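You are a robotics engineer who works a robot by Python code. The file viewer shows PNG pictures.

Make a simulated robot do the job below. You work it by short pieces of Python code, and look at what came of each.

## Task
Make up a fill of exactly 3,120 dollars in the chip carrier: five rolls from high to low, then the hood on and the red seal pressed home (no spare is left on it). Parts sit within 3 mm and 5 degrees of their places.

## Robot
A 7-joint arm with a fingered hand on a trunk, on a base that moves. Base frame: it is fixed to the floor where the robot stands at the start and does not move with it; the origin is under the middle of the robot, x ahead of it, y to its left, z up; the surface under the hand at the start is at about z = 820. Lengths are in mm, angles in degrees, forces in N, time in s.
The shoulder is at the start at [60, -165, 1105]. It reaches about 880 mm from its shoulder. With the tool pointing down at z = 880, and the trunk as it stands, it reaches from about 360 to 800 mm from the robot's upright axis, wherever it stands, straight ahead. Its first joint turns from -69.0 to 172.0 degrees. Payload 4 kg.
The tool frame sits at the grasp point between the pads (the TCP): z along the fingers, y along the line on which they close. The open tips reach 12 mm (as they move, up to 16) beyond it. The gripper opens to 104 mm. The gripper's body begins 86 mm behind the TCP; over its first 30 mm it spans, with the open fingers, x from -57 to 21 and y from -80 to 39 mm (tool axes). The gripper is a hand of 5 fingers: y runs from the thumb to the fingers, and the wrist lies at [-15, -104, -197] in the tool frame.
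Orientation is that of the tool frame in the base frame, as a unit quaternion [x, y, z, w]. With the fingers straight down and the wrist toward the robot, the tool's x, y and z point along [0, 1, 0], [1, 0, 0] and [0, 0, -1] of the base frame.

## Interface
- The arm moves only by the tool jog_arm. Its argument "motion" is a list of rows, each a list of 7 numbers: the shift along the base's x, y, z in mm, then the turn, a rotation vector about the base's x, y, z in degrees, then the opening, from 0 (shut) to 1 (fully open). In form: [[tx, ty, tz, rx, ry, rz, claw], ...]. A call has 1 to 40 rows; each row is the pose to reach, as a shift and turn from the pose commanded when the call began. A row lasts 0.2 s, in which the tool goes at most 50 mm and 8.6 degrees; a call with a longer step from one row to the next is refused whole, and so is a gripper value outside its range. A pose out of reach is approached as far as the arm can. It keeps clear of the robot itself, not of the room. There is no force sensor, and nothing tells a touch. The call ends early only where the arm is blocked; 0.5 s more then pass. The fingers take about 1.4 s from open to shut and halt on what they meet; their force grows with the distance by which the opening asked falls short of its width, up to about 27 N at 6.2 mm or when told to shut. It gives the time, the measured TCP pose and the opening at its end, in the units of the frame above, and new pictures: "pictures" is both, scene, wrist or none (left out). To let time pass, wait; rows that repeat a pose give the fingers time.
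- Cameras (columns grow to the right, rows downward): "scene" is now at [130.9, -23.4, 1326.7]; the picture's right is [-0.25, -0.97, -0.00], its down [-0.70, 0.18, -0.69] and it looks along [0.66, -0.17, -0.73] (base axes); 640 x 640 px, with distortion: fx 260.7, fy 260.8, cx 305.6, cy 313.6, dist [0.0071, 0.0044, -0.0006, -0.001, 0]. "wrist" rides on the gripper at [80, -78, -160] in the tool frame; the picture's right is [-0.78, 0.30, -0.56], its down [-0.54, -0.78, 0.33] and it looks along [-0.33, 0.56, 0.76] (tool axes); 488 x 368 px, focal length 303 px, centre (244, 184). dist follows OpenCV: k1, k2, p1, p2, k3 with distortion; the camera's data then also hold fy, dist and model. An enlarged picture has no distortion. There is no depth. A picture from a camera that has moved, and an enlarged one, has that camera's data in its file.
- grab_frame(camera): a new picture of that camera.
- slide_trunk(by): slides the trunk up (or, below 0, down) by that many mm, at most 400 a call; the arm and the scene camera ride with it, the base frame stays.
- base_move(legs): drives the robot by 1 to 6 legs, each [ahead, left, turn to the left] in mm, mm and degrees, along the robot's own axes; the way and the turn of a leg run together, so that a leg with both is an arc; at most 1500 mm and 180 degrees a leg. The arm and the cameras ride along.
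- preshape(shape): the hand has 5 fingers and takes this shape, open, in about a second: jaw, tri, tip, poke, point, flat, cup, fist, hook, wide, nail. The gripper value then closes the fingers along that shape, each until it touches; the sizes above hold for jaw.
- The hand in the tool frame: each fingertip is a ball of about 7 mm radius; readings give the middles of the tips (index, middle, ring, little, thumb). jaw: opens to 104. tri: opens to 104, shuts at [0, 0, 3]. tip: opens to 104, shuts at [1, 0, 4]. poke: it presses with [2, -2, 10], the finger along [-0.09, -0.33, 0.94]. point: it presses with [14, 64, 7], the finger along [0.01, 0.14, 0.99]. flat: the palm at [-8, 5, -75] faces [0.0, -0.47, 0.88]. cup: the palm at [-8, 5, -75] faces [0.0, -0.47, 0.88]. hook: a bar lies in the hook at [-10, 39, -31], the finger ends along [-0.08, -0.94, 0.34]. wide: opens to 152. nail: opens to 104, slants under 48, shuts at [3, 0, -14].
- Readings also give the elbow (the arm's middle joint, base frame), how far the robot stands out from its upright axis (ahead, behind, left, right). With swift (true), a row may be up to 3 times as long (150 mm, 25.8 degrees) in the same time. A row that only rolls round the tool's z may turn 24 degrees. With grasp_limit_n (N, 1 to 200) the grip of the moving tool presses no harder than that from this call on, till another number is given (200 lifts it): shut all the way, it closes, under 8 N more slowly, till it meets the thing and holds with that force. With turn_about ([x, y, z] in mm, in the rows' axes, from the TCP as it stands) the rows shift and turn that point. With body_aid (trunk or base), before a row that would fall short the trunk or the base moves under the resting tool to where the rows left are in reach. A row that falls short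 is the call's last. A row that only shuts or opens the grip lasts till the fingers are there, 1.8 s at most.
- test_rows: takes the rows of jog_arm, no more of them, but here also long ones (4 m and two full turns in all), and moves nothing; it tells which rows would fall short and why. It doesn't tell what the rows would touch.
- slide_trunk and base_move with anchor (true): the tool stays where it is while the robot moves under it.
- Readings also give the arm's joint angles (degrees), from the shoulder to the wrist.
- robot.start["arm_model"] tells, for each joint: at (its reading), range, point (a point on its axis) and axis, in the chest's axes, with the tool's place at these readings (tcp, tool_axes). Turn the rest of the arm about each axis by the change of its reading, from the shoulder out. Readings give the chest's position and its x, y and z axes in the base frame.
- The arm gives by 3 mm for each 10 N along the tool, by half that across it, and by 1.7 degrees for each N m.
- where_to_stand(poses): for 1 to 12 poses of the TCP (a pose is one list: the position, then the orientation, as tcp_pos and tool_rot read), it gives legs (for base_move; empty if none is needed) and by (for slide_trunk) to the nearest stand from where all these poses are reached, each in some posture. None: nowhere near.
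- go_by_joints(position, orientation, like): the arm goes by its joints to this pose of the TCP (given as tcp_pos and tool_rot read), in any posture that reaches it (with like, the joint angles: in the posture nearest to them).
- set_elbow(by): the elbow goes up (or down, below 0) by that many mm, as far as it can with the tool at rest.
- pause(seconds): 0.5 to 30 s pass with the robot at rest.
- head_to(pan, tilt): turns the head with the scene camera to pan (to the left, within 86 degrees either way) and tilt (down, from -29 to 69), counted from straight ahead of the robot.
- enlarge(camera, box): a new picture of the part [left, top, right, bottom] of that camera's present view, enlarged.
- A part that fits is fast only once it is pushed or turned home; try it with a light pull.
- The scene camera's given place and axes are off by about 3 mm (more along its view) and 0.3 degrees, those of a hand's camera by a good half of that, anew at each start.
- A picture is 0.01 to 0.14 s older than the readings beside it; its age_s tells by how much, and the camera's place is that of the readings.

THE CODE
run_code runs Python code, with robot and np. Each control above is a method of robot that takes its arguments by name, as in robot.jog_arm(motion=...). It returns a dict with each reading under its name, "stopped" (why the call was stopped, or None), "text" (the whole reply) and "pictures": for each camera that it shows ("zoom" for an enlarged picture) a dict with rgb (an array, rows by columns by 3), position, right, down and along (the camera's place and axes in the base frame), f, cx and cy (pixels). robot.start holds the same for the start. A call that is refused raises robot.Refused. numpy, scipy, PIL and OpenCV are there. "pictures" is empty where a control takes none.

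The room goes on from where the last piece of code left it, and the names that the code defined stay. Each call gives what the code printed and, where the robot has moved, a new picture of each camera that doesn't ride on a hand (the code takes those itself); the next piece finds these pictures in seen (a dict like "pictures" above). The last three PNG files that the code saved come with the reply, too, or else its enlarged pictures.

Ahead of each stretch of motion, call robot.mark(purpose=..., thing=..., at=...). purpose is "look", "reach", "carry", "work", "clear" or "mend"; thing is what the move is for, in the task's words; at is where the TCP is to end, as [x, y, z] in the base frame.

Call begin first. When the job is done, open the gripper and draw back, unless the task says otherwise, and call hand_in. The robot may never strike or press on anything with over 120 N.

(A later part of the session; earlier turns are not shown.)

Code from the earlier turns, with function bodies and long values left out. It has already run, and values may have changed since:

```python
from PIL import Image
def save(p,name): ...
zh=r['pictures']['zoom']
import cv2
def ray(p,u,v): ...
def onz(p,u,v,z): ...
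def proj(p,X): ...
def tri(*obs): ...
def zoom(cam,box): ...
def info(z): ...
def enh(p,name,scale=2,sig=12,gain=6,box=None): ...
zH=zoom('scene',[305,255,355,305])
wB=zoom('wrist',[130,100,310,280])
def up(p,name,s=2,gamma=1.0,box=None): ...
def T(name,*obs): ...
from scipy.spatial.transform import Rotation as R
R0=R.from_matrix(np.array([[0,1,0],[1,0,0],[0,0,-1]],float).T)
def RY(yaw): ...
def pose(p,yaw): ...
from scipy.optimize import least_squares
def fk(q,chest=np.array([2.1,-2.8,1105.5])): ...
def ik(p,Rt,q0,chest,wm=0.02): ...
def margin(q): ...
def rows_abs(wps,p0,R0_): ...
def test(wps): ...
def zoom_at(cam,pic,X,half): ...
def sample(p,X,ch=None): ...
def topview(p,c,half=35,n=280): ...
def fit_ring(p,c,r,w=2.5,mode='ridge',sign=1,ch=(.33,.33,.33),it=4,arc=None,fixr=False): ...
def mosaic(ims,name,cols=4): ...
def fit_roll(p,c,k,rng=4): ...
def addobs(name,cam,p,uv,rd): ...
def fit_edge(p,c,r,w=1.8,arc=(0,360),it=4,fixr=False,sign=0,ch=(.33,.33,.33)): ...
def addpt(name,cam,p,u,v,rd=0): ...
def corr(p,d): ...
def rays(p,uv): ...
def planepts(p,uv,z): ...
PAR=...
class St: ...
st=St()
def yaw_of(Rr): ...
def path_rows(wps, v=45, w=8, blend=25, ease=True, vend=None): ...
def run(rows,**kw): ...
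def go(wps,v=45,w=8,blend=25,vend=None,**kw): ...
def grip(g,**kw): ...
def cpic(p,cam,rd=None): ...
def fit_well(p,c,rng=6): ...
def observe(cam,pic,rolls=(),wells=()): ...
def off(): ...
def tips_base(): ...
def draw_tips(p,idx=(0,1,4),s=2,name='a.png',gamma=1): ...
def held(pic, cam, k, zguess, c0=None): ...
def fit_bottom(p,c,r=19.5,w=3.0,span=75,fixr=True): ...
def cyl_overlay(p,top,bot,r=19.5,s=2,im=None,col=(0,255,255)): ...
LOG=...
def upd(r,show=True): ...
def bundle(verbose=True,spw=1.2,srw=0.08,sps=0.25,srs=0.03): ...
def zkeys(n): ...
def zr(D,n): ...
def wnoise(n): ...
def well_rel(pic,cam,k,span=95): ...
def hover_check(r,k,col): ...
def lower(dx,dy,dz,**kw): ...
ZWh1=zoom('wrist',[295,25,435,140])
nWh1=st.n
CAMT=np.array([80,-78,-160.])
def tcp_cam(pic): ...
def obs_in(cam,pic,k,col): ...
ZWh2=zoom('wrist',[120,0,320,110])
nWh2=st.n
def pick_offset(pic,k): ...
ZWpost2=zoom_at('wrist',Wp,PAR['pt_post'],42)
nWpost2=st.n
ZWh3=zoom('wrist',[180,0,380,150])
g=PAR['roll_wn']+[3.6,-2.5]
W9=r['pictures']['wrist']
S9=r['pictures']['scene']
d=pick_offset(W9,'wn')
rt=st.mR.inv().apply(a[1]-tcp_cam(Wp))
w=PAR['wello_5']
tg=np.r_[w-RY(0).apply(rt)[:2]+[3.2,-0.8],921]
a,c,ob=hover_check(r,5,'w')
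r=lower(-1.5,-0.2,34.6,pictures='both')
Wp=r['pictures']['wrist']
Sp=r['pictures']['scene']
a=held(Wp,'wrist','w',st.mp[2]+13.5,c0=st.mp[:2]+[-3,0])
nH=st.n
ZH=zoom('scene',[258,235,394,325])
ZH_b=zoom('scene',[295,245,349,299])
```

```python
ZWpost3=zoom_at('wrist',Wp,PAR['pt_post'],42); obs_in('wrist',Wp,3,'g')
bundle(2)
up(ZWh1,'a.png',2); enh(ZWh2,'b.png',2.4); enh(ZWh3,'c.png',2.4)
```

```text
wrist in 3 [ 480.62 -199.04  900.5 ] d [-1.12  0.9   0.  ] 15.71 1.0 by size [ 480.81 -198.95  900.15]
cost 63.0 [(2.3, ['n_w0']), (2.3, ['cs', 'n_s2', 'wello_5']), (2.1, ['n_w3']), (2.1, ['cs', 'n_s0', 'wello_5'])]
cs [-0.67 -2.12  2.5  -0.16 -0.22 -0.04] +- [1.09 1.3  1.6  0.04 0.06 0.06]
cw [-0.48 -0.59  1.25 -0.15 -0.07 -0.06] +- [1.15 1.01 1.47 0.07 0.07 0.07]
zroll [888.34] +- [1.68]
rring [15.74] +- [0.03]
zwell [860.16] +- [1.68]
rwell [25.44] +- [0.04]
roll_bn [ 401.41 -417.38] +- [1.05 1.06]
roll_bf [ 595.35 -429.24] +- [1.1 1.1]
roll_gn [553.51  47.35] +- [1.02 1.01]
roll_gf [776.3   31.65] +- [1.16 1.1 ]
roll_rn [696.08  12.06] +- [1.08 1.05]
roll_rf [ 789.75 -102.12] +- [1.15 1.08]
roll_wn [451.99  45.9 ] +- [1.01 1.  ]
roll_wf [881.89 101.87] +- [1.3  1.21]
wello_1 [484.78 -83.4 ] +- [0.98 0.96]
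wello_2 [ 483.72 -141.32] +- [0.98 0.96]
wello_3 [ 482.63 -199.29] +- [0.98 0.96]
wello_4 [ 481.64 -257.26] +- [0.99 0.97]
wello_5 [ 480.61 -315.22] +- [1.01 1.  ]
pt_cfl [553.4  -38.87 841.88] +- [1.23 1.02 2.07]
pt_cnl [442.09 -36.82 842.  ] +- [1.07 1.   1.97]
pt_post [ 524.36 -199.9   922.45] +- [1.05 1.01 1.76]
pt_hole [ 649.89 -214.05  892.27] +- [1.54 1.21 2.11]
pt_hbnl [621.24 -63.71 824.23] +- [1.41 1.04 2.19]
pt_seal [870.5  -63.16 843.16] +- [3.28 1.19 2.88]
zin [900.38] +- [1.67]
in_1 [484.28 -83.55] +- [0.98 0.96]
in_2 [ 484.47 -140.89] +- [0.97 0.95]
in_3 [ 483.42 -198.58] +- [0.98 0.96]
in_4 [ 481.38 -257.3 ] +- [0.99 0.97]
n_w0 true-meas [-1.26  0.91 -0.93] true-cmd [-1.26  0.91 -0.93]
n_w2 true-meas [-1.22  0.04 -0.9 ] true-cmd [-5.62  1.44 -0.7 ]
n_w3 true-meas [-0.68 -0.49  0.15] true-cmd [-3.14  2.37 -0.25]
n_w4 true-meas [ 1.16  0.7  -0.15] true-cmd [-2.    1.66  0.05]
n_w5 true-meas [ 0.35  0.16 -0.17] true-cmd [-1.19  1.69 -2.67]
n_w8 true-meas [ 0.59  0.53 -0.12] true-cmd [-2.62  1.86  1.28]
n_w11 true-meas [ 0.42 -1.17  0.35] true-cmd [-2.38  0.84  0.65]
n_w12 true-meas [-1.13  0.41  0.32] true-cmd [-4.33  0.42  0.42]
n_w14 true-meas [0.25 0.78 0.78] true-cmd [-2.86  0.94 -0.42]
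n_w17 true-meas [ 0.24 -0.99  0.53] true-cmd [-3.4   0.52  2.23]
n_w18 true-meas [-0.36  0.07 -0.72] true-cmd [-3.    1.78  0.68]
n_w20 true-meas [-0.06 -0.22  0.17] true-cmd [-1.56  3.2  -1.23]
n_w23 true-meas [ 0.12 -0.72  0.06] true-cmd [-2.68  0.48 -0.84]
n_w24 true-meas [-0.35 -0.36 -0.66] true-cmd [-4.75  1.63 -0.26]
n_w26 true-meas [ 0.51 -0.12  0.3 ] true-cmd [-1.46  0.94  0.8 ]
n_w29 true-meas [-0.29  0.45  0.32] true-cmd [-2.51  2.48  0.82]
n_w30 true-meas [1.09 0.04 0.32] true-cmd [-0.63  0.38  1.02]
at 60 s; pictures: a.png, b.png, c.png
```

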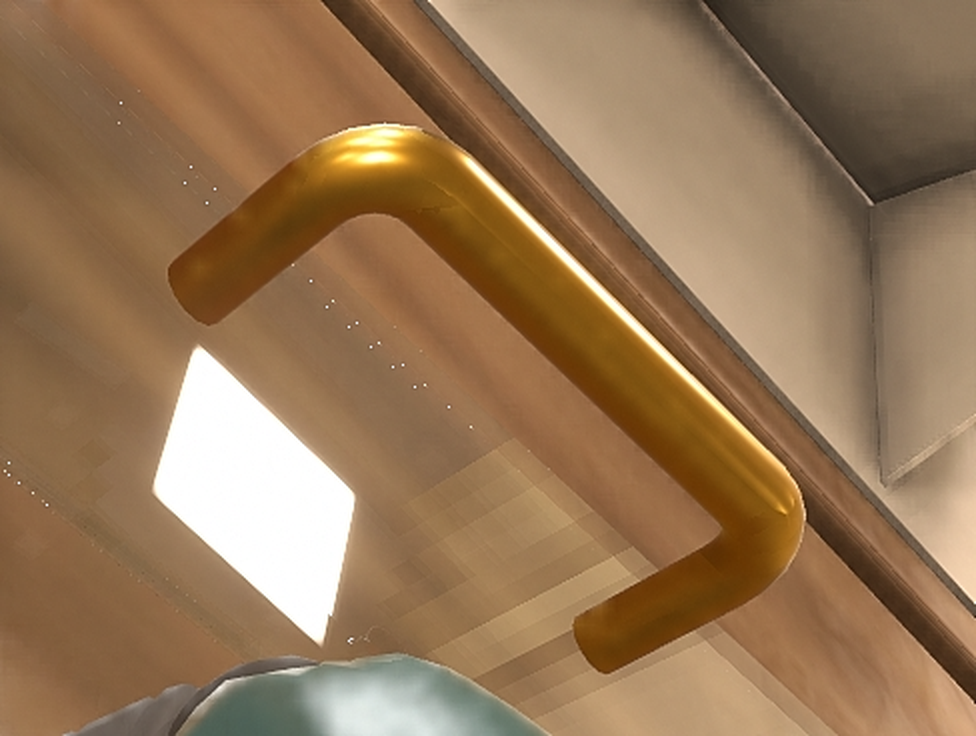

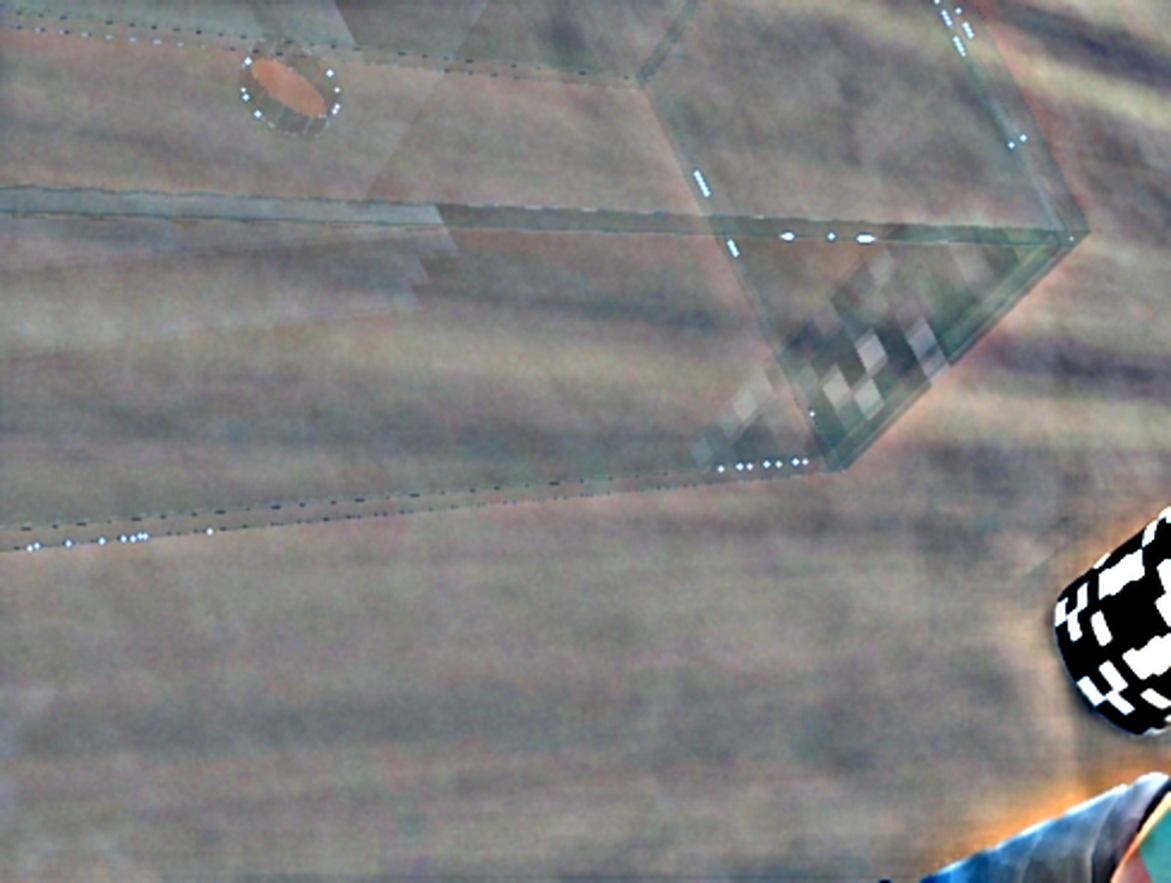

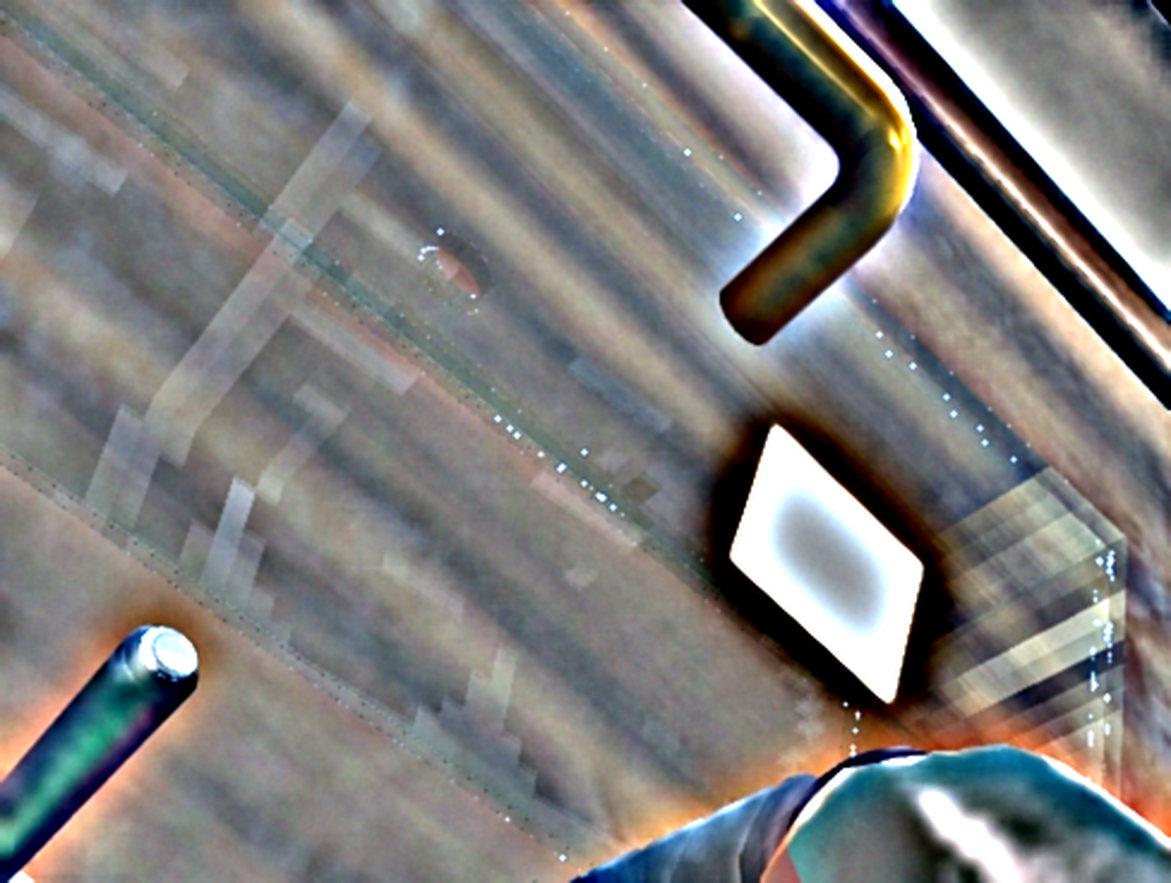

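```python
cH=cpic(ZH,'s',nH); czh=cpic(zh,'s',0); cW2=cpic(ZWh2,'w',nWh2); cW3=cpic(ZWh3,'w',nWpost2); cwB=cpic(wB,'w',0); cW1=cpic(ZWh1,'w',nWh1); cHb=cpic(ZH_b,'s',nH); czH=cpic(zH,'s',0)
HO=[('tFL',czh,95/2,160+265/2),('tNL',czh,165/2,160+472/2),('bNL',czh,190/2,160+646/2),('tFR',czh,1012/2,160+82/2),('tNR',czh,1164/2,160+253/2),('bNR',czh,1116/2,160+431/2),
('tFL',cH,77/2,130+368/2),('tNL',cH,153/2,130+587/2),('bNL',cH,178/2,130+750/2),('tFR',cH,995/2,130+178/2),('tNR',cH,1141/2,130+355/2),('bNR',cH,1097/2,130+527/2),
('tNR',cW2,1090/2.4,234/2.4),('bNR',cW2,845/2.4,471/2.4),('hole',cW2,289/2.4,87/2.4),('hole',cW3,457/2.4,271/2.4),('tFR',cW3,1126/2.4,540/2.4),('fR',cW3,747/2.4,316/2.4),
('hole',cwB,740/2.4,545/2.4),('tFL',cwB,388/2.4,77/2.4),('tNL',cwB,252/2.4,342/2.4),('bNL',cwB,177/2.4,427/2.4),
('fL',cW1,194/2,293/2),('fR',cW1,597/2,642/2),('fL',cHb,184/1.6,645/1.6),('fR',cHb,809/1.6,512/1.6),('hole',cHb,602/1.6,758/1.6),('hole',czH,440/1.5,385/1.5)]
def hood_local(v):
    L,Wd,Hh,ho,ha,fs,hy=v
    D={'hole':[-ho,hy,Hh-2],'fL':[ha,fs/2,Hh],'fR':[ha,-fs/2,Hh]}
    for a,z in (('t',Hh),('b',0)):
        for b,x in (('F',Wd/2),('N',-Wd/2)):
            for c,y in (('L',L/2),('R',-L/2)): D[a+b+c]=[x,y,z]
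    return {k:np.array(x,float) for k,x in D.items()}
def f(x):
    D=hood_local(x[4:]); Rz=R.from_euler('z',x[3],degrees=True); out=[]
    for n,p,u,v in HO:
        X=Rz.apply(D[n])+x[:3]; o,d=ray(p,u,v); e=X-o; out.append(e-d*(e@d))
    return np.concatenate(out)
s=least_squares(f,[678,-215,824,4,305,100,70,28,13,100,0],loss='soft_l1',f_scale=0.5); HX=s.x
print('centre,yaw',HX[:4],'L W H holeoff handleoff feet hy',HX[4:]); print(np.linalg.norm(s.fun.reshape(-1,3),axis=1))
HL=hood_local(HX[4:]); Rz=R.from_euler('z',HX[3],degrees=True)
for k in ('hole','fL','fR'): print(k,Rz.apply(HL[k])+HX[:3])
# bar axis: tangent planes of the silhouette lines
def tangent(p,a,b):
    o,d1=ray(p,*a); _,d2=ray(p,*b); n=np.cross(d1,d2); return o,n/np.linalg.norm(n)
lines=[tangent(cHb,(300/1.6,381/1.6),(740/1.6,292/1.6)),tangent(cHb,(300/1.6,461/1.6),(740/1.6,372/1.6)),tangent(cW1,(500/2,182/2),(760/2,442/2)),tangent(cW1,(430/2,238/2),(700/2,500/2))]
mid=Rz.apply((HL['fL']+HL['fR'])/2)+HX[:3]
def f2(x): return [abs((Rz.apply([x[0],0,x[1]])+mid-o)@n)-x[2] for o,n in lines]
s=least_squares(f2,[0,35,7]); print('bar dx, height above top, radius',s.x,s.fun,'mid',mid)
ws=np.array([PAR['wello_%d'%k] for k in range(1,6)]); print('carrier yaw',np.degrees(np.arctan(-np.polyfit(ws[:,1],ws[:,0],1)[0])),'post-well3',PAR['pt_post'][:2]-ws[2])
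```

```text
centre,yaw [ 678.61 -211.6   824.18    3.97] L W H holeoff handleoff feet hy [302.94  95.41  69.82  28.59  12.67 100.18  -0.53]
[0.41 1.34 0.63 0.76 0.46 0.54 0.31 1.94 0.82 0.14 0.13 0.27 0.78 0.78 0.04 0.52 1.01 1.16 0.1  0.14 0.7  0.68 0.36 1.05 0.56 0.49 0.27 0.08]
hole [ 650.13 -214.11  892.01]
fL [ 687.78 -160.76  894.01]
fR [ 694.72 -260.69  894.01]
bar dx, height above top, radius [-2.08 37.69  5.6 ] [-0.03 -0.03  0.03  0.03] mid [ 691.25 -210.73  894.01]
carrier yaw -1.0296953467987124 post-well3 [41.73 -0.61]
at 60 s; pictures: none, as the robot has not moved
```

```python
hy=float(HX[3]); bar=np.array([691.3,-210.7,930.0])
g=bar+[1.5+2.4,-1.6,2.5]
wps=[([st.p[0],st.p[1],935],0,0.5),([st.p[0]+15,st.p[1]+8,965],0.5,0.5),([g[0]-15,g[1]-8,975],hy,0.48),([g[0],g[1],960],hy,0.45),(g,hy,0.4)]
tr=[(p,RY(y),gg) for p,y,gg in wps]+[([g[0],g[1],1045],RY(hy),0),([640,-208,1045],RY(50),0),([590,-205,1045],RY(95),0),([535,-203,1045],RY(140),0),([485,-201,1045],RY(179),0),([485,-201,943],RY(179),0)]
print(robot.test_rows(motion=rows_abs(tr,st.p,st.R))['text'])
robot.mark(purpose='clear',thing='white roll',at=[float(st.p[0]),float(st.p[1]),950])
r=grip(0.5)
robot.mark(purpose='reach',thing='hood',at=[float(x) for x in g])
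r=go(wps,blend=14,pictures='both')
W10=r['pictures']['wrist']; S10=r['pictures']['scene']; up(W10,'a.png',2)
obs_in('scene',S10,5,'w'); obs_in('scene',S10,1,'b')
z=zoom('scene',[265,295,420,385]); up(z,'b.png',1.5,0.8)
```

```text
every row is in reach
fingertips at the last pose, as now bent (base frame): [[461.0, -208.0, 939.0], [461.0, -190.0, 939.0], [488.0, -175.0, 1008.0], [488.0, -163.0, 1013.0], [507.0, -199.0, 940.0]]
t 61.3 stopped None tcp [ 483.8 -315.8  886.7] cmd [ 485.12 -316.44  886.4 ] ypr [-0.   -0.08 -0.08] width 51.8
  tips [[8.9, 33.2, 4.6], [-8.2, 34.0, 4.4], [-25.3, -7.7, -56.6], [-36.6, -8.1, -62.8], [-0.1, -34.5, 4.3]] q [62.3, 84.2, -71.1, 121.2, 56.9, -55.8, 46.1] chest [2.0, -4.4, 1139.6]
t 63.8 stopped None tcp [ 692.5 -212.1  931.8] cmd [ 695.2 -212.3  932.5] ypr [ 3.89 -0.25 -0.23] width 41.5
  tips [[7.3, 28.4, 4.2], [-8.9, 28.5, 4.8], [-25.3, -7.7, -56.6], [-37.5, -8.3, -62.6], [-0.3, -28.7, 1.9]] q [77.9, 44.6, -71.0, 80.8, 60.0, -66.8, 32.5] chest [3.2, -3.6, 1133.6]
scene in 5 [ 480.11 -315.7   900.38] d [-0.5  -0.49  0.  ] 15.74 1.0 by size [ 480.1  -315.69  900.4 ]
scene in 1 [484.41 -83.53 900.38] d [0.13 0.02 0.  ] 15.74 1.0 by size [484.36 -83.52 900.44]
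at 64 s; pictures: scene, a.png, b.png
```

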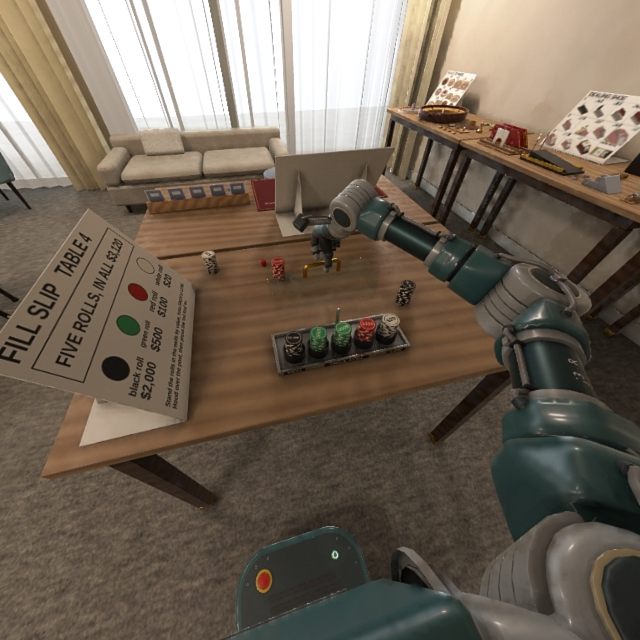

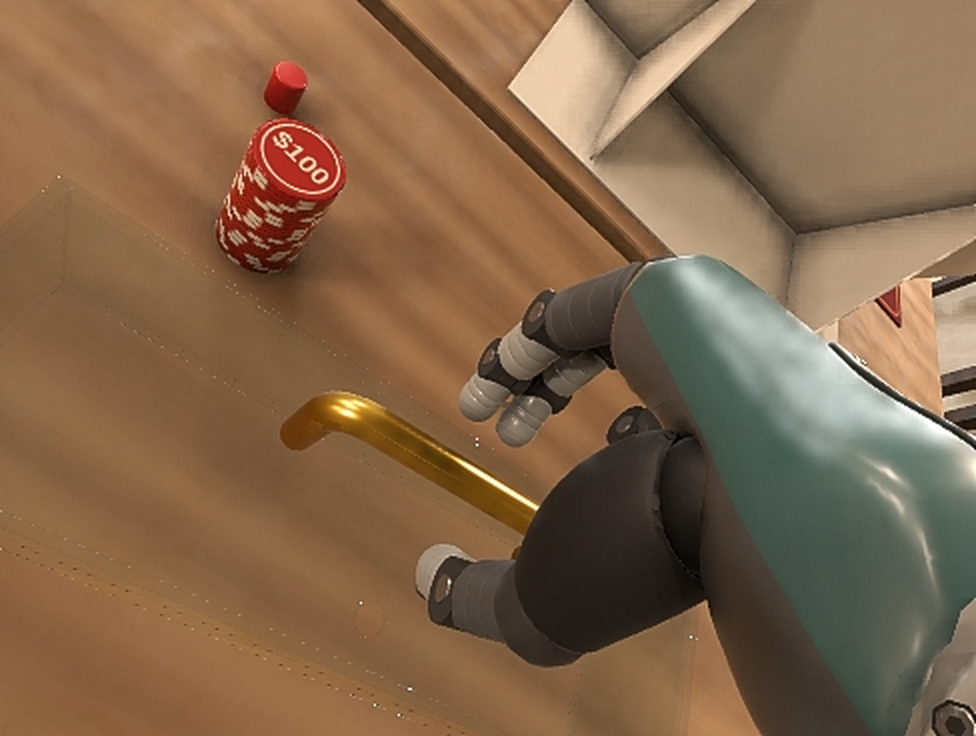

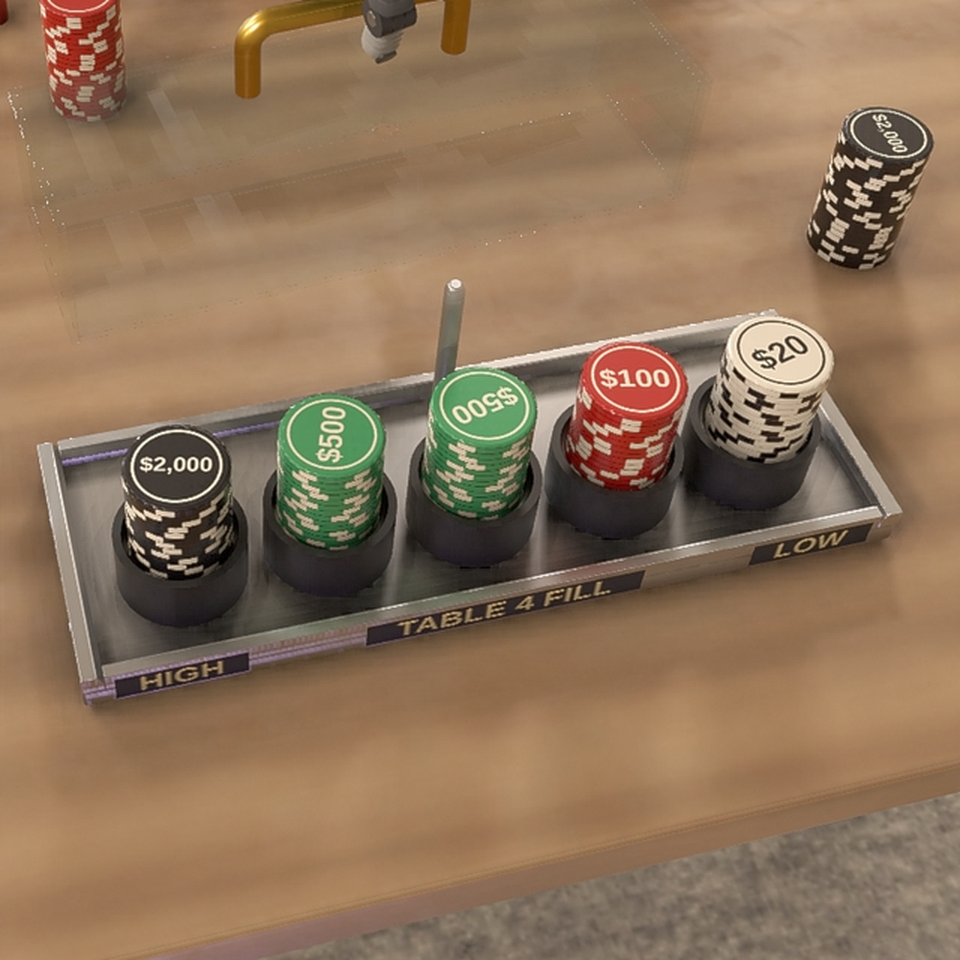

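```python
n10=st.n; observe('wrist',W10,['rf'],[]); bundle(0)
ZWseal10=zoom_at('wrist',W10,[870,-64,835],42)
Zb=zoom('wrist',[120,170,320,321]); cZb=cpic(Zb,'w',n10)
def hood_overlay(p,c,Rh,s=2,enhance=False,barh=36.0):
    im=p['rgb'].astype(np.float32)
    if enhance: im=np.clip((cv2.GaussianBlur(im,(0,0),0.7)-cv2.GaussianBlur(im,(0,0),12))*5+128,0,255)
    im=np.array(Image.fromarray(im.astype(np.uint8)).resize((int(im.shape[1]*s),int(im.shape[0]*s)),Image.LANCZOS))
    def dots(X,col):
        X=Rh.apply(X)+c; ok=(X-p['position'])@p['along']>20
        for uv in proj(p,X[ok])*s:
            if abs(uv).max()<5000: cv2.circle(im,(int(uv[0]),int(uv[1])),1,col,-1)
    E=[('tFL','tFR'),('tNL','tNR'),('tFL','tNL'),('tFR','tNR'),('bFL','bFR'),('bNL','bNR'),('bFL','bNL'),('bFR','bNR'),('tFL','bFL'),('tNL','bNL'),('tFR','bFR'),('tNR','bNR')]
    for a_,b_ in E: dots(np.linspace(HL[a_],HL[b_],int(np.linalg.norm(HL[a_]-HL[b_])/10)+2),(255,0,0))
    th=np.radians(np.arange(0,360,20.)); cir=np.stack([np.cos(th),np.sin(th),0*th],1)
    dots(HL['hole']+[0,0,2]+6*cir,(0,255,255)); dots(HL['fL']+6*cir,(0,255,255)); dots(HL['fR']+6*cir,(0,255,255))
    dots(np.linspace(HL['fL'],HL['fR'],21)+[0,0,barh],(0,0,255))
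    return im
Image.fromarray(hood_overlay(cZb,HX[:3],Rz)).save('a.png')
Zfull=zoom('wrist',[0,60,400,362]); Image.fromarray(hood_overlay(cpic(Zfull,'w',n10),HX[:3],Rz,s=2.5,enhance=True)).save('b.png')
zs=cpic(zoom('scene',[295,235,349,289]),'s',n10); Image.fromarray(hood_overlay(zs,HX[:3],Rz,s=1.5)).save('c.png')
cw_=cpic(W10,'w',n10); tc=cw_['position']-st.mR.apply(CAMT); print('true tcp',LOG[n10][0]+wnoise(n10),'tcp cam',tcp_cam(W10),wnoise(n10))
```

```text
w rf [ 790.34 -100.91  888.34] d [0.59 1.2  0.  ] 15.8 1.0
true tcp [ 692.46 -213.02  931.26] tcp cam [ 692.15 -209.88  933.47] [-0.04 -0.92 -0.54]
at 64 s; pictures: a.png, b.png, c.png
```

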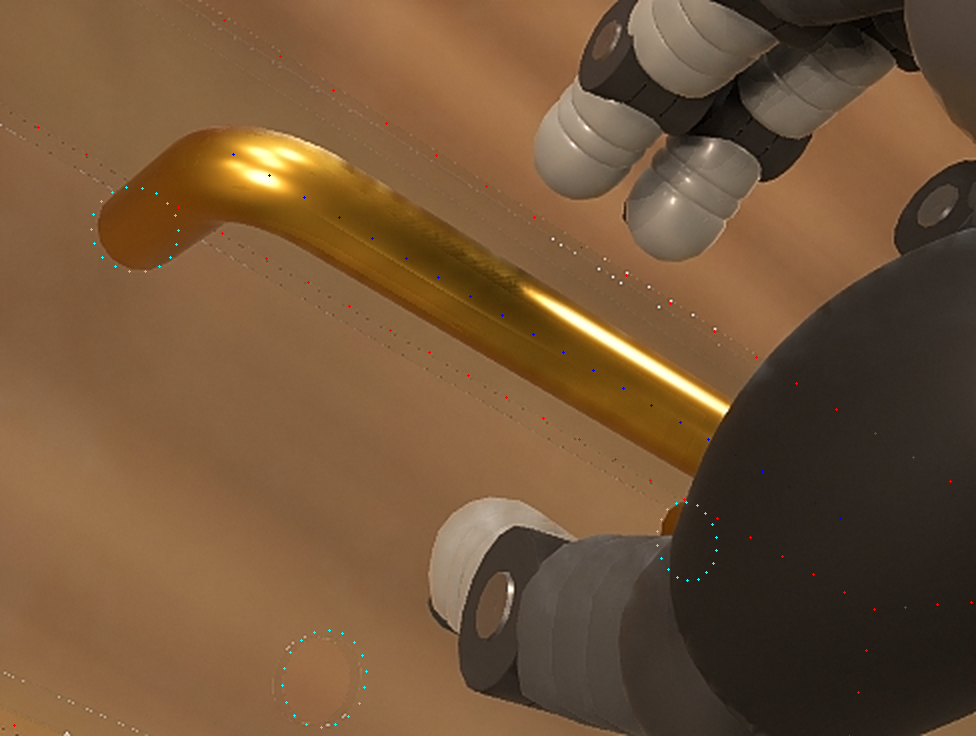

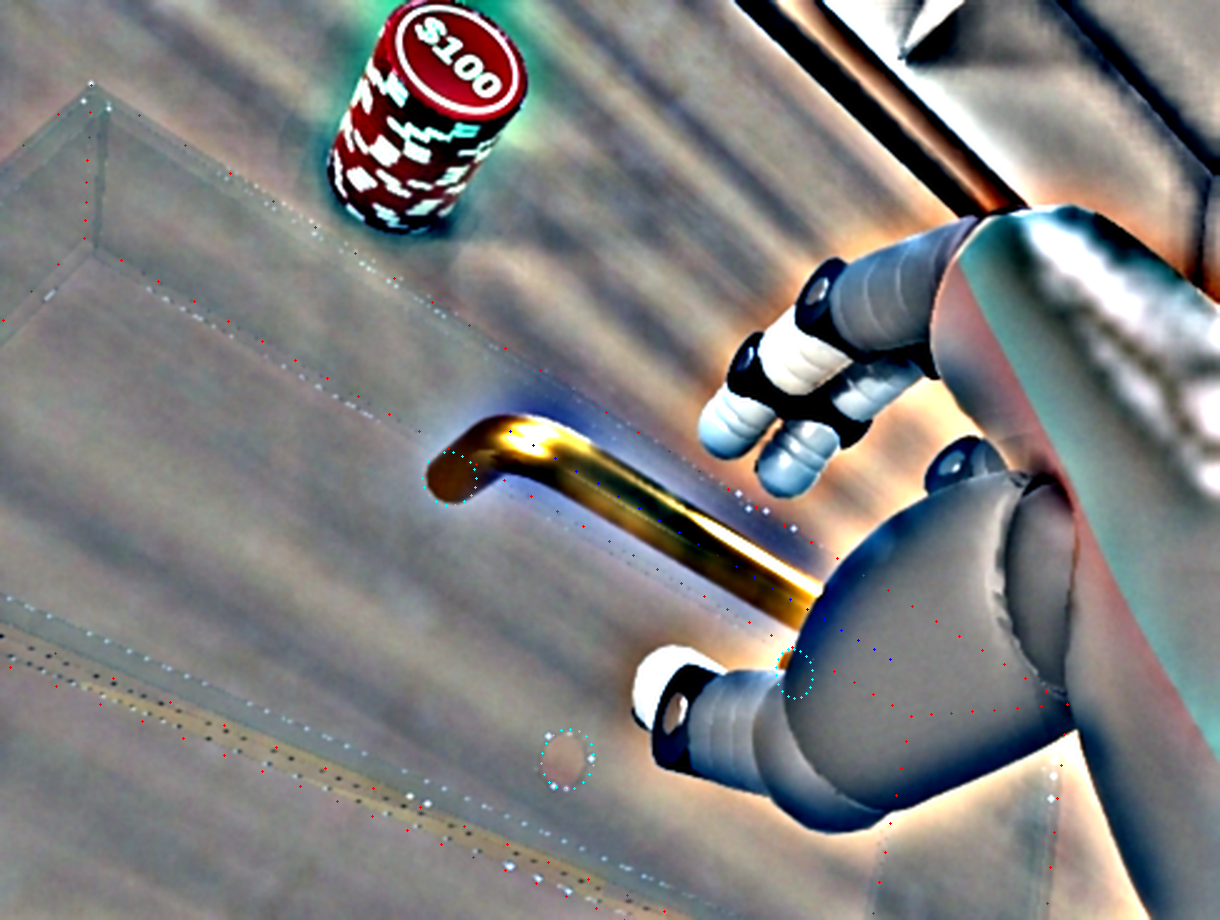

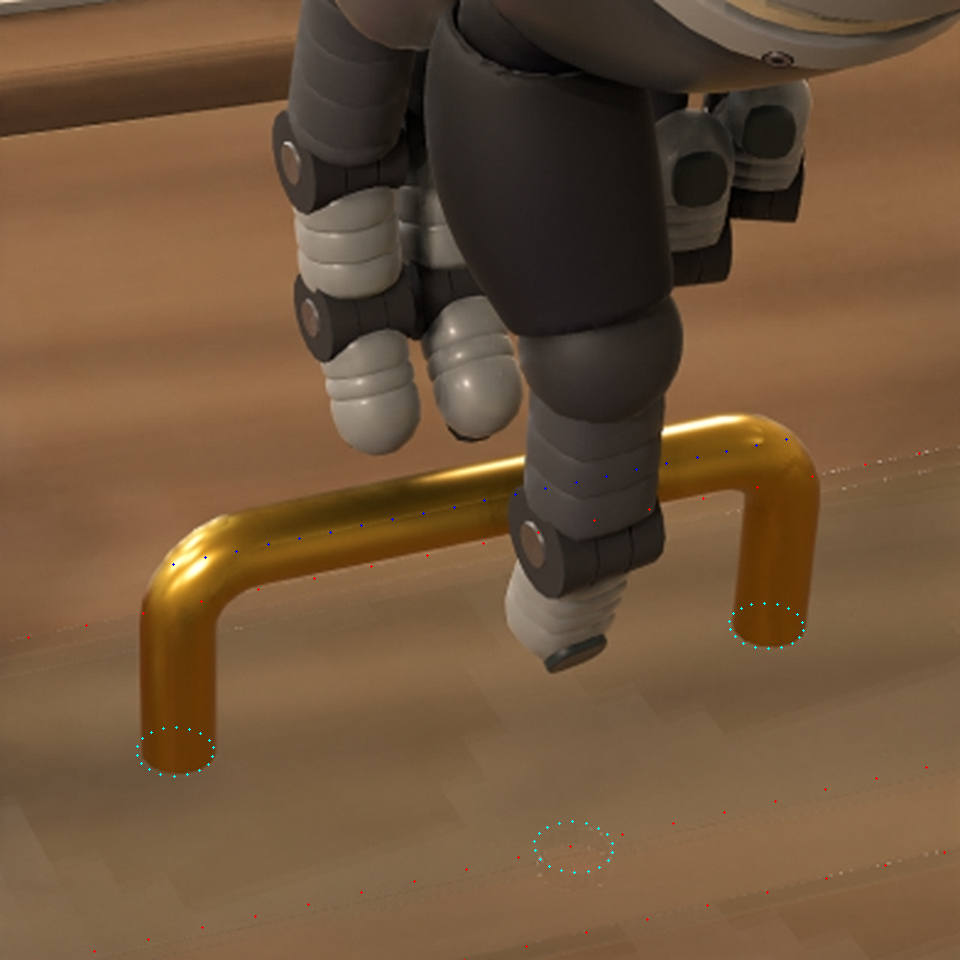

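```python
r=grip(0.0,grasp_limit_n=200,pictures='wrist'); W11=r['pictures']['wrist']; n11=st.n
Z11=zoom('wrist',[0,60,400,362]); Z11b=zoom('wrist',[120,170,320,321]); up(Z11b,'c.png',2)
robot.mark(purpose='carry',thing='hood',at=[485,-200,943])
p=st.p.copy()
r=run([(p+[0,0,z],st.R,0) for z in (4,13,25)],pictures='both'); W12=r['pictures']['wrist']; S12=r['pictures']['scene']; n12=st.n
Z12=zoom('wrist',[0,60,400,362]); Z12b=zoom('wrist',[120,170,320,321])
Image.fromarray(hood_overlay(cpic(Z12,'w'),HX[:3]+[0,0,25],Rz,s=2.5,enhance=True)).save('a.png')
ZS12=zoom('scene',[258,225,394,325]); Image.fromarray(hood_overlay(cpic(ZS12,'s'),HX[:3]+[0,0,25],Rz,s=2,enhance=True)[260:1120]).save('b.png')
```

```text
t 66.0 stopped None tcp [ 692.1 -212.2  932.3] cmd [ 695.2 -212.3  932.5] ypr [ 3.65 -0.17 -0.32] width 2.5
  tips [[11.5, 8.8, 5.2], [-5.0, 8.7, 4.6], [-24.6, -7.4, -60.6], [-36.8, -8.0, -67.5], [2.9, -10.6, 3.1]] q [77.9, 44.6, -71.0, 80.9, 59.9, -66.9, 32.8] chest [3.0, -3.7, 1133.6]
t 67.0 stopped None tcp [ 693.6 -212.2  957.9] cmd [ 695.2 -212.3  957.5] ypr [ 3.89 -0.25 -0.23] width 2.4
  tips [[9.2, 9.3, 4.7], [-5.0, 8.7, 4.6], [-25.1, -5.2, -65.1], [-37.1, -6.0, -70.3], [1.0, -10.8, 3.2]] q [80.0, 44.3, -69.9, 80.8, 61.1, -69.5, 31.8] chest [4.9, -2.9, 1132.8]
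at 67 s; pictures: scene, c.png, a.png, b.png
```

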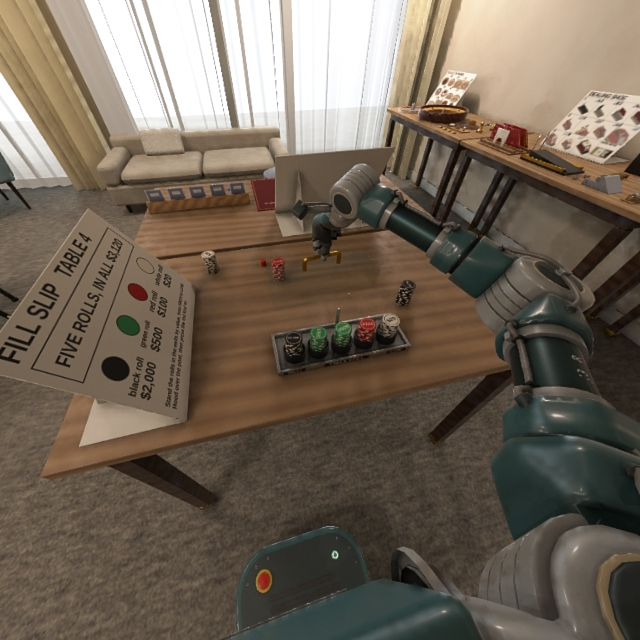

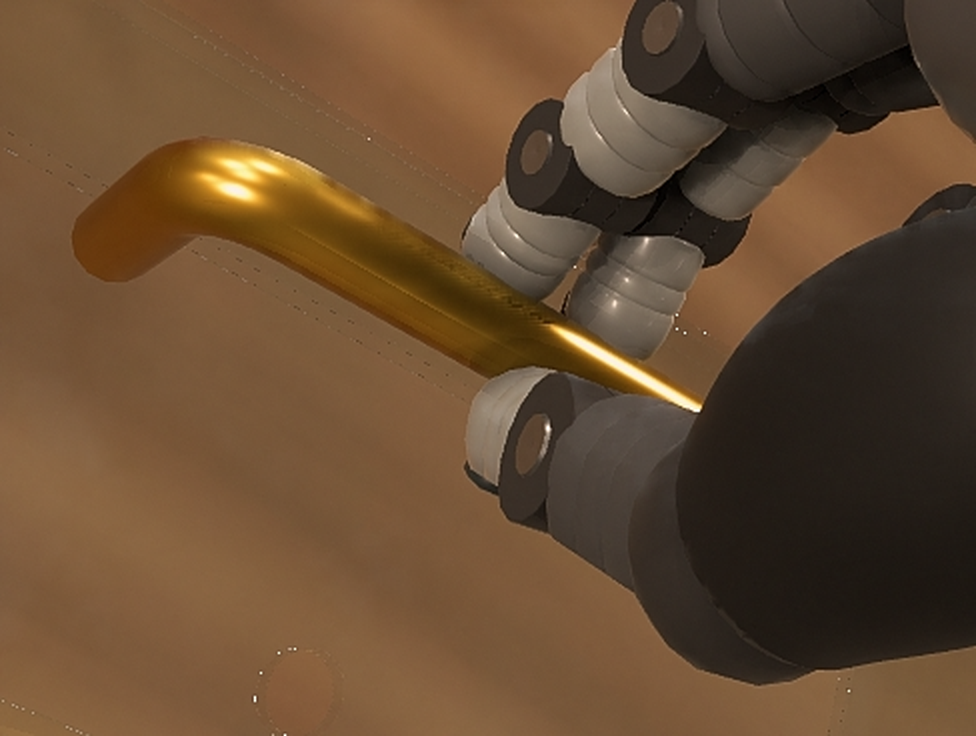

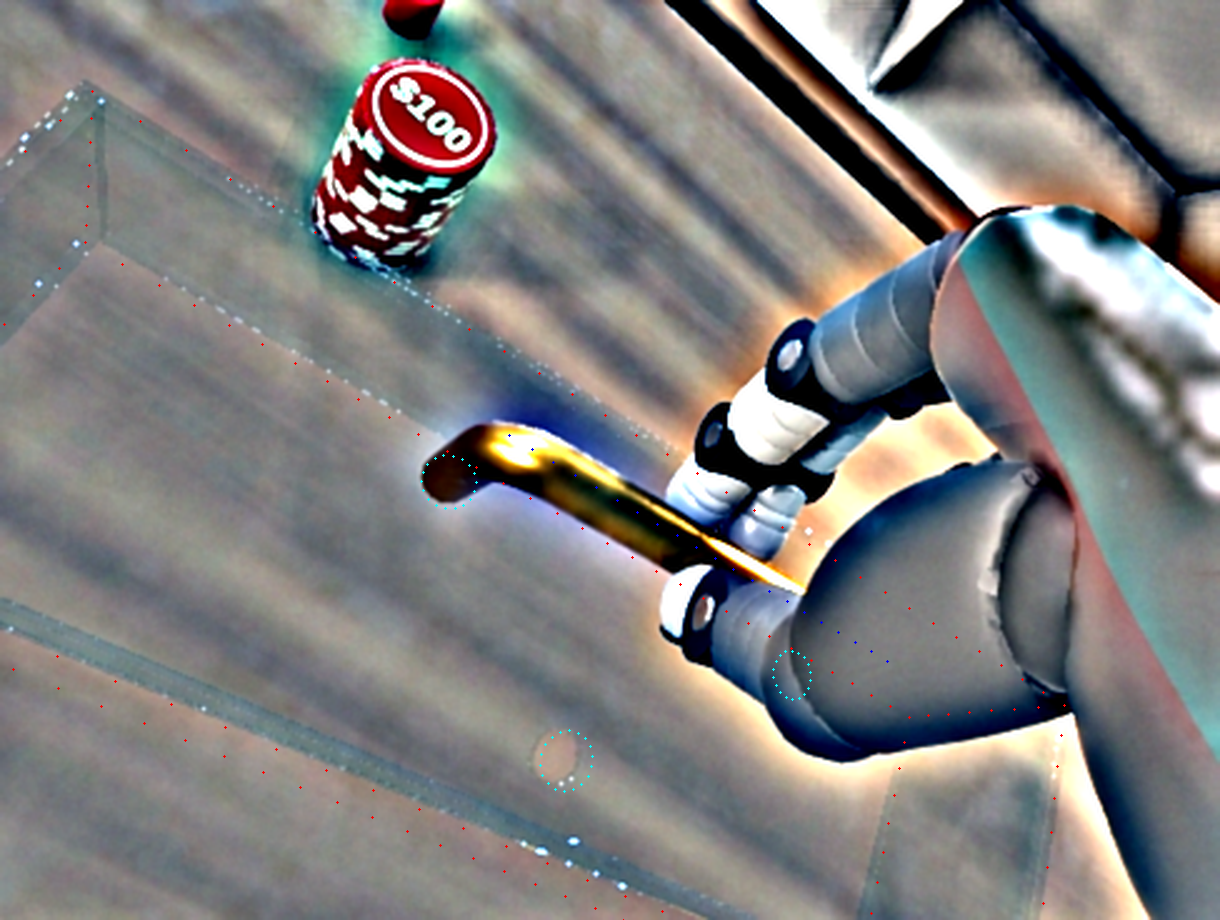

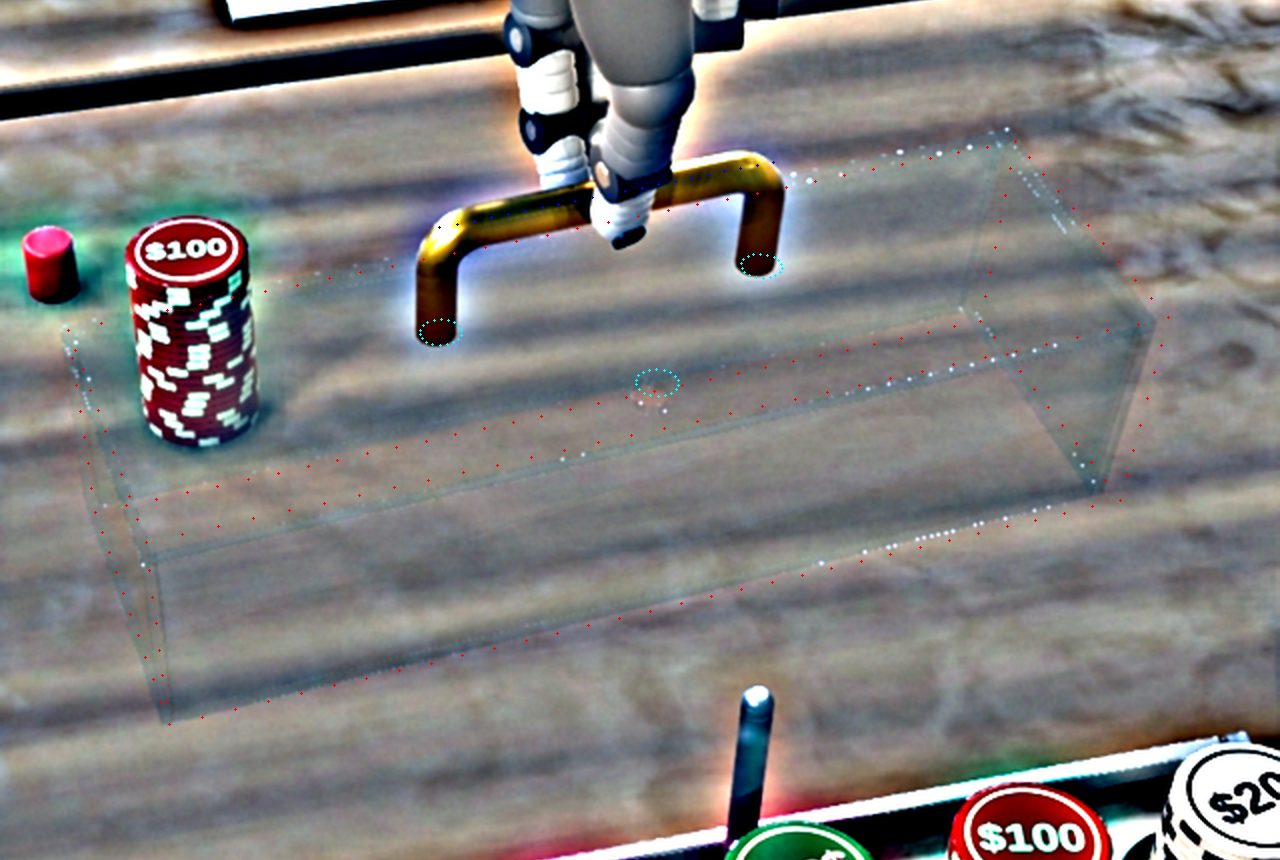

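```python
def fit_hood(obs,c0,R0_,lines=()):
    def f(x):
        Rh=R.from_rotvec(x[3:],degrees=True)*R0_; out=[]
        for n,p,u,v in obs:
            X=Rh.apply(HL[n])+x[:3]; o,d=ray(p,u,v); e=X-o; out.append(e-d*(e@d))
        for (a_,b_),p,u,v in lines:
            A=Rh.apply(HL[a_])+x[:3]; B=Rh.apply(HL[b_])+x[:3]; o,d=ray(p,u,v); n=np.cross(B-A,d); n/=np.linalg.norm(n); out.append([(A-o)@n,0,0])
        return np.concatenate(out)
    s=least_squares(f,np.r_[c0,0,0,0],loss='soft_l1',f_scale=0.5)
    Rh=R.from_rotvec(s.x[3:],degrees=True)*R0_
    print('res',np.linalg.norm(s.fun.reshape(-1,3),axis=1)); print('centre',s.x[:3],'euler zyx',Rh.as_euler('ZYX',degrees=True),'sd',0.4*np.sqrt(np.diag(np.linalg.inv(s.jac.T@s.jac))))
    return s.x[:3],Rh
observe('wrist',W12,['rf'],[]); observe('scene',S12,['rf'],[]); obs_in('scene',S12,1,'b'); obs_in('scene',S12,5,'w'); bundle(0)
cs12=cpic(ZS12,'s',n12); cw12=cpic(Z12,'w',n12)
ob12=[(n,cs12,u/2,(v+260)/2) for n,u,v in [('tFL',61,329),('tNL',141,562),('bNL',163,725),('tFR',1012,130),('tNR',1158,324),('bNR',1101,491),('hole',652,397),('fL',436,331),('fR',756,262)]]+[(n,cw12,u/2.5,v/2.5) for n,u,v in [('tFL',83,81),('hole',558,760),('fL',447,476)]]
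hc,hR=fit_hood(ob12,HX[:3]+[0,0,25],Rz)
Image.fromarray(hood_overlay(cw12,hc,hR,s=2.5,enhance=True)).save('a.png')
Image.fromarray(hood_overlay(cs12,hc,hR,s=2,enhance=True)[260:1120]).save('b.png')
print('bar mid',hR.apply((HL['fL']+HL['fR'])/2+[0,0,36])+hc)
```

```text
w rf [ 789.5  -102.52  888.38] d [-0.13 -0.53  0.  ] 15.78 1.0
s rf [ 789.5  -101.98  888.38] d [-0.13  0.01  0.  ] 15.74 1.0
scene in 1 [484.19 -83.45 900.41] d [0.   0.05 0.  ] 15.73 1.0 by size [484.27 -83.46 900.3 ]
scene in 5 [ 479.84 -315.53  900.41] d [-0.1   0.11  0.  ] 15.74 1.0 by size [ 479.73 -315.44  900.55]
res [0.84 0.78 0.12 1.29 0.29 0.94 0.46 0.59 0.23 0.22 0.81 0.76]
centre [ 685.55 -210.14  848.98] euler zyx [ 4.4  -5.2  -0.49] sd [0.55 0.2  0.36 0.17 0.35 0.15]
bar mid [ 688.49 -209.01  955.51]
at 67 s; pictures: a.png, b.png
```

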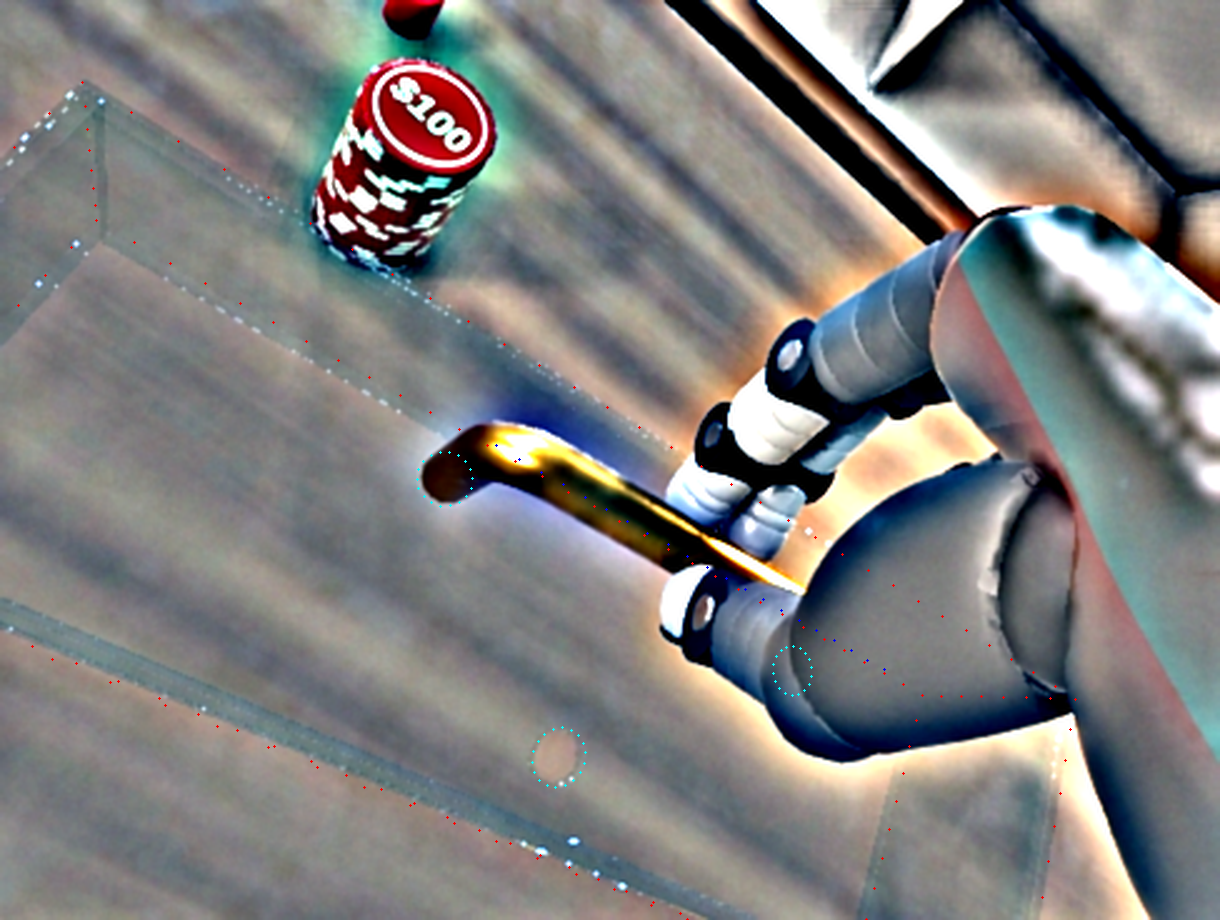

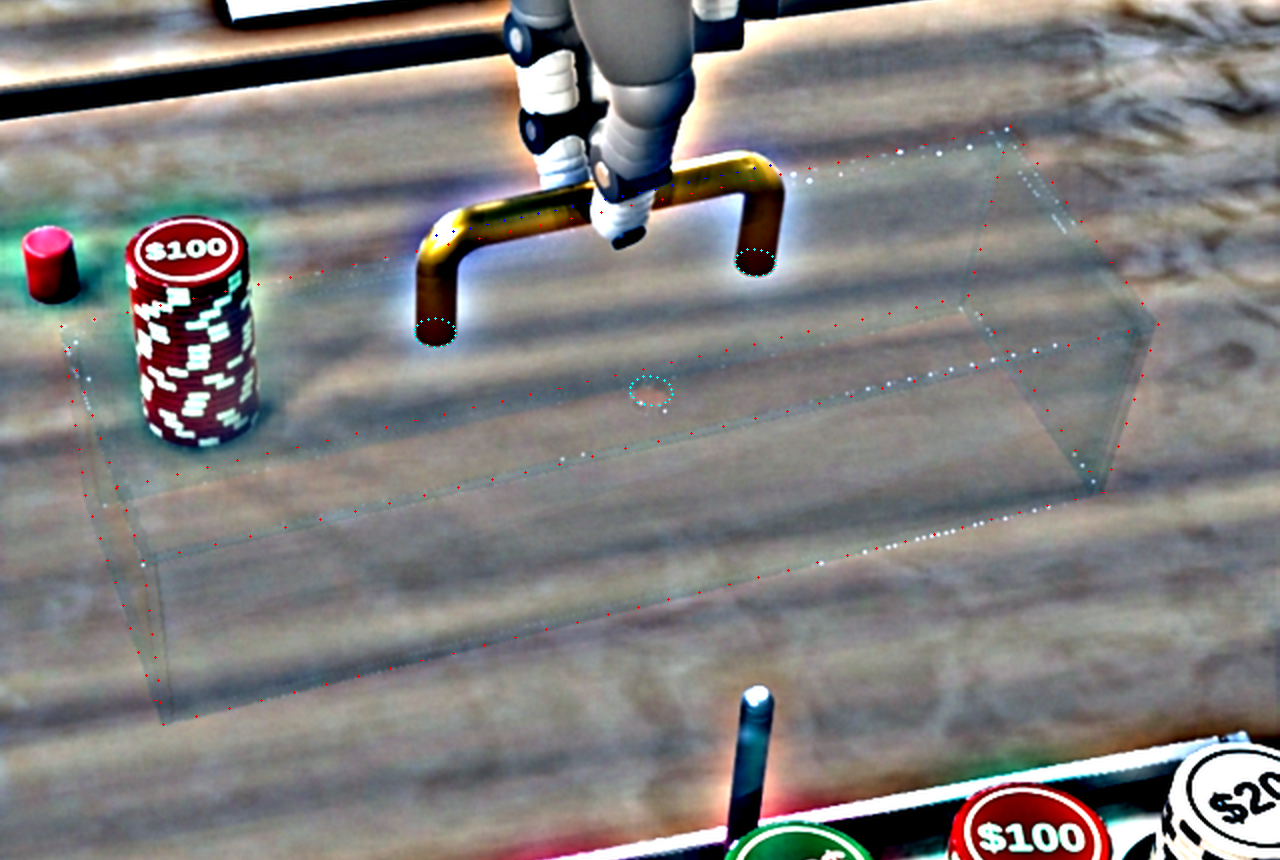

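```python
def RT(yaw,pitch=0,roll=0): return R.from_euler('ZYX',[yaw,pitch,roll],degrees=True)*R0
p=st.p.copy(); tg=np.array([481.6,-197.7,1046.])
wps=[([p[0],p[1],1020],RT(hy,3),0),([p[0]-8,p[1],1048],RT(hy+8,5),0)]
for f_ in (0.25,0.5,0.75,1.0):
    wps.append((np.array([p[0]-8,p[1],1048])*(1-f_)+tg*f_,RT(hy+8+(178.55-hy-8)*f_,6),0))
rows=path_rows(wps,v=34,w=6.5,blend=12,vend=8); print(len(rows))
t=robot.test_rows(motion=rows_abs(rows,st.p,st.R)); print(t['text'])
assert 'every row' in t['text']
r=run(rows,pictures='both'); W13=r['pictures']['wrist']; S13=r['pictures']['scene']; n13=st.n
up(W13,'a.png',2)
ZS13=zoom('scene',[255,250,435,400]); up(ZS13,'b.png',1.6)
```

```text
32
every row is in reach
fingertips at the last pose, as now bent (base frame): [[470.0, -205.0, 1041.0], [470.0, -191.0, 1041.0], [478.0, -172.0, 1112.0], [479.0, -160.0, 1118.0], [490.0, -198.0, 1044.0]]
t 73.9 stopped None tcp [ 479.8 -196.5 1046.1] cmd [ 481.6 -197.7 1046. ] ypr [178.71  -5.92   0.18] width 0.0
  tips [[7.5, 2.0, 2.4], [-10.7, -7.7, -4.1], [-24.9, -4.0, -66.1], [-37.1, -6.0, -70.3], [-1.0, 8.5, -3.1]] q [112.0, 42.1, -102.9, 84.9, 128.8, -115.3, -131.4] chest [3.5, -4.1, 1134.1]
at 74 s; pictures: scene, a.png, b.png
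```

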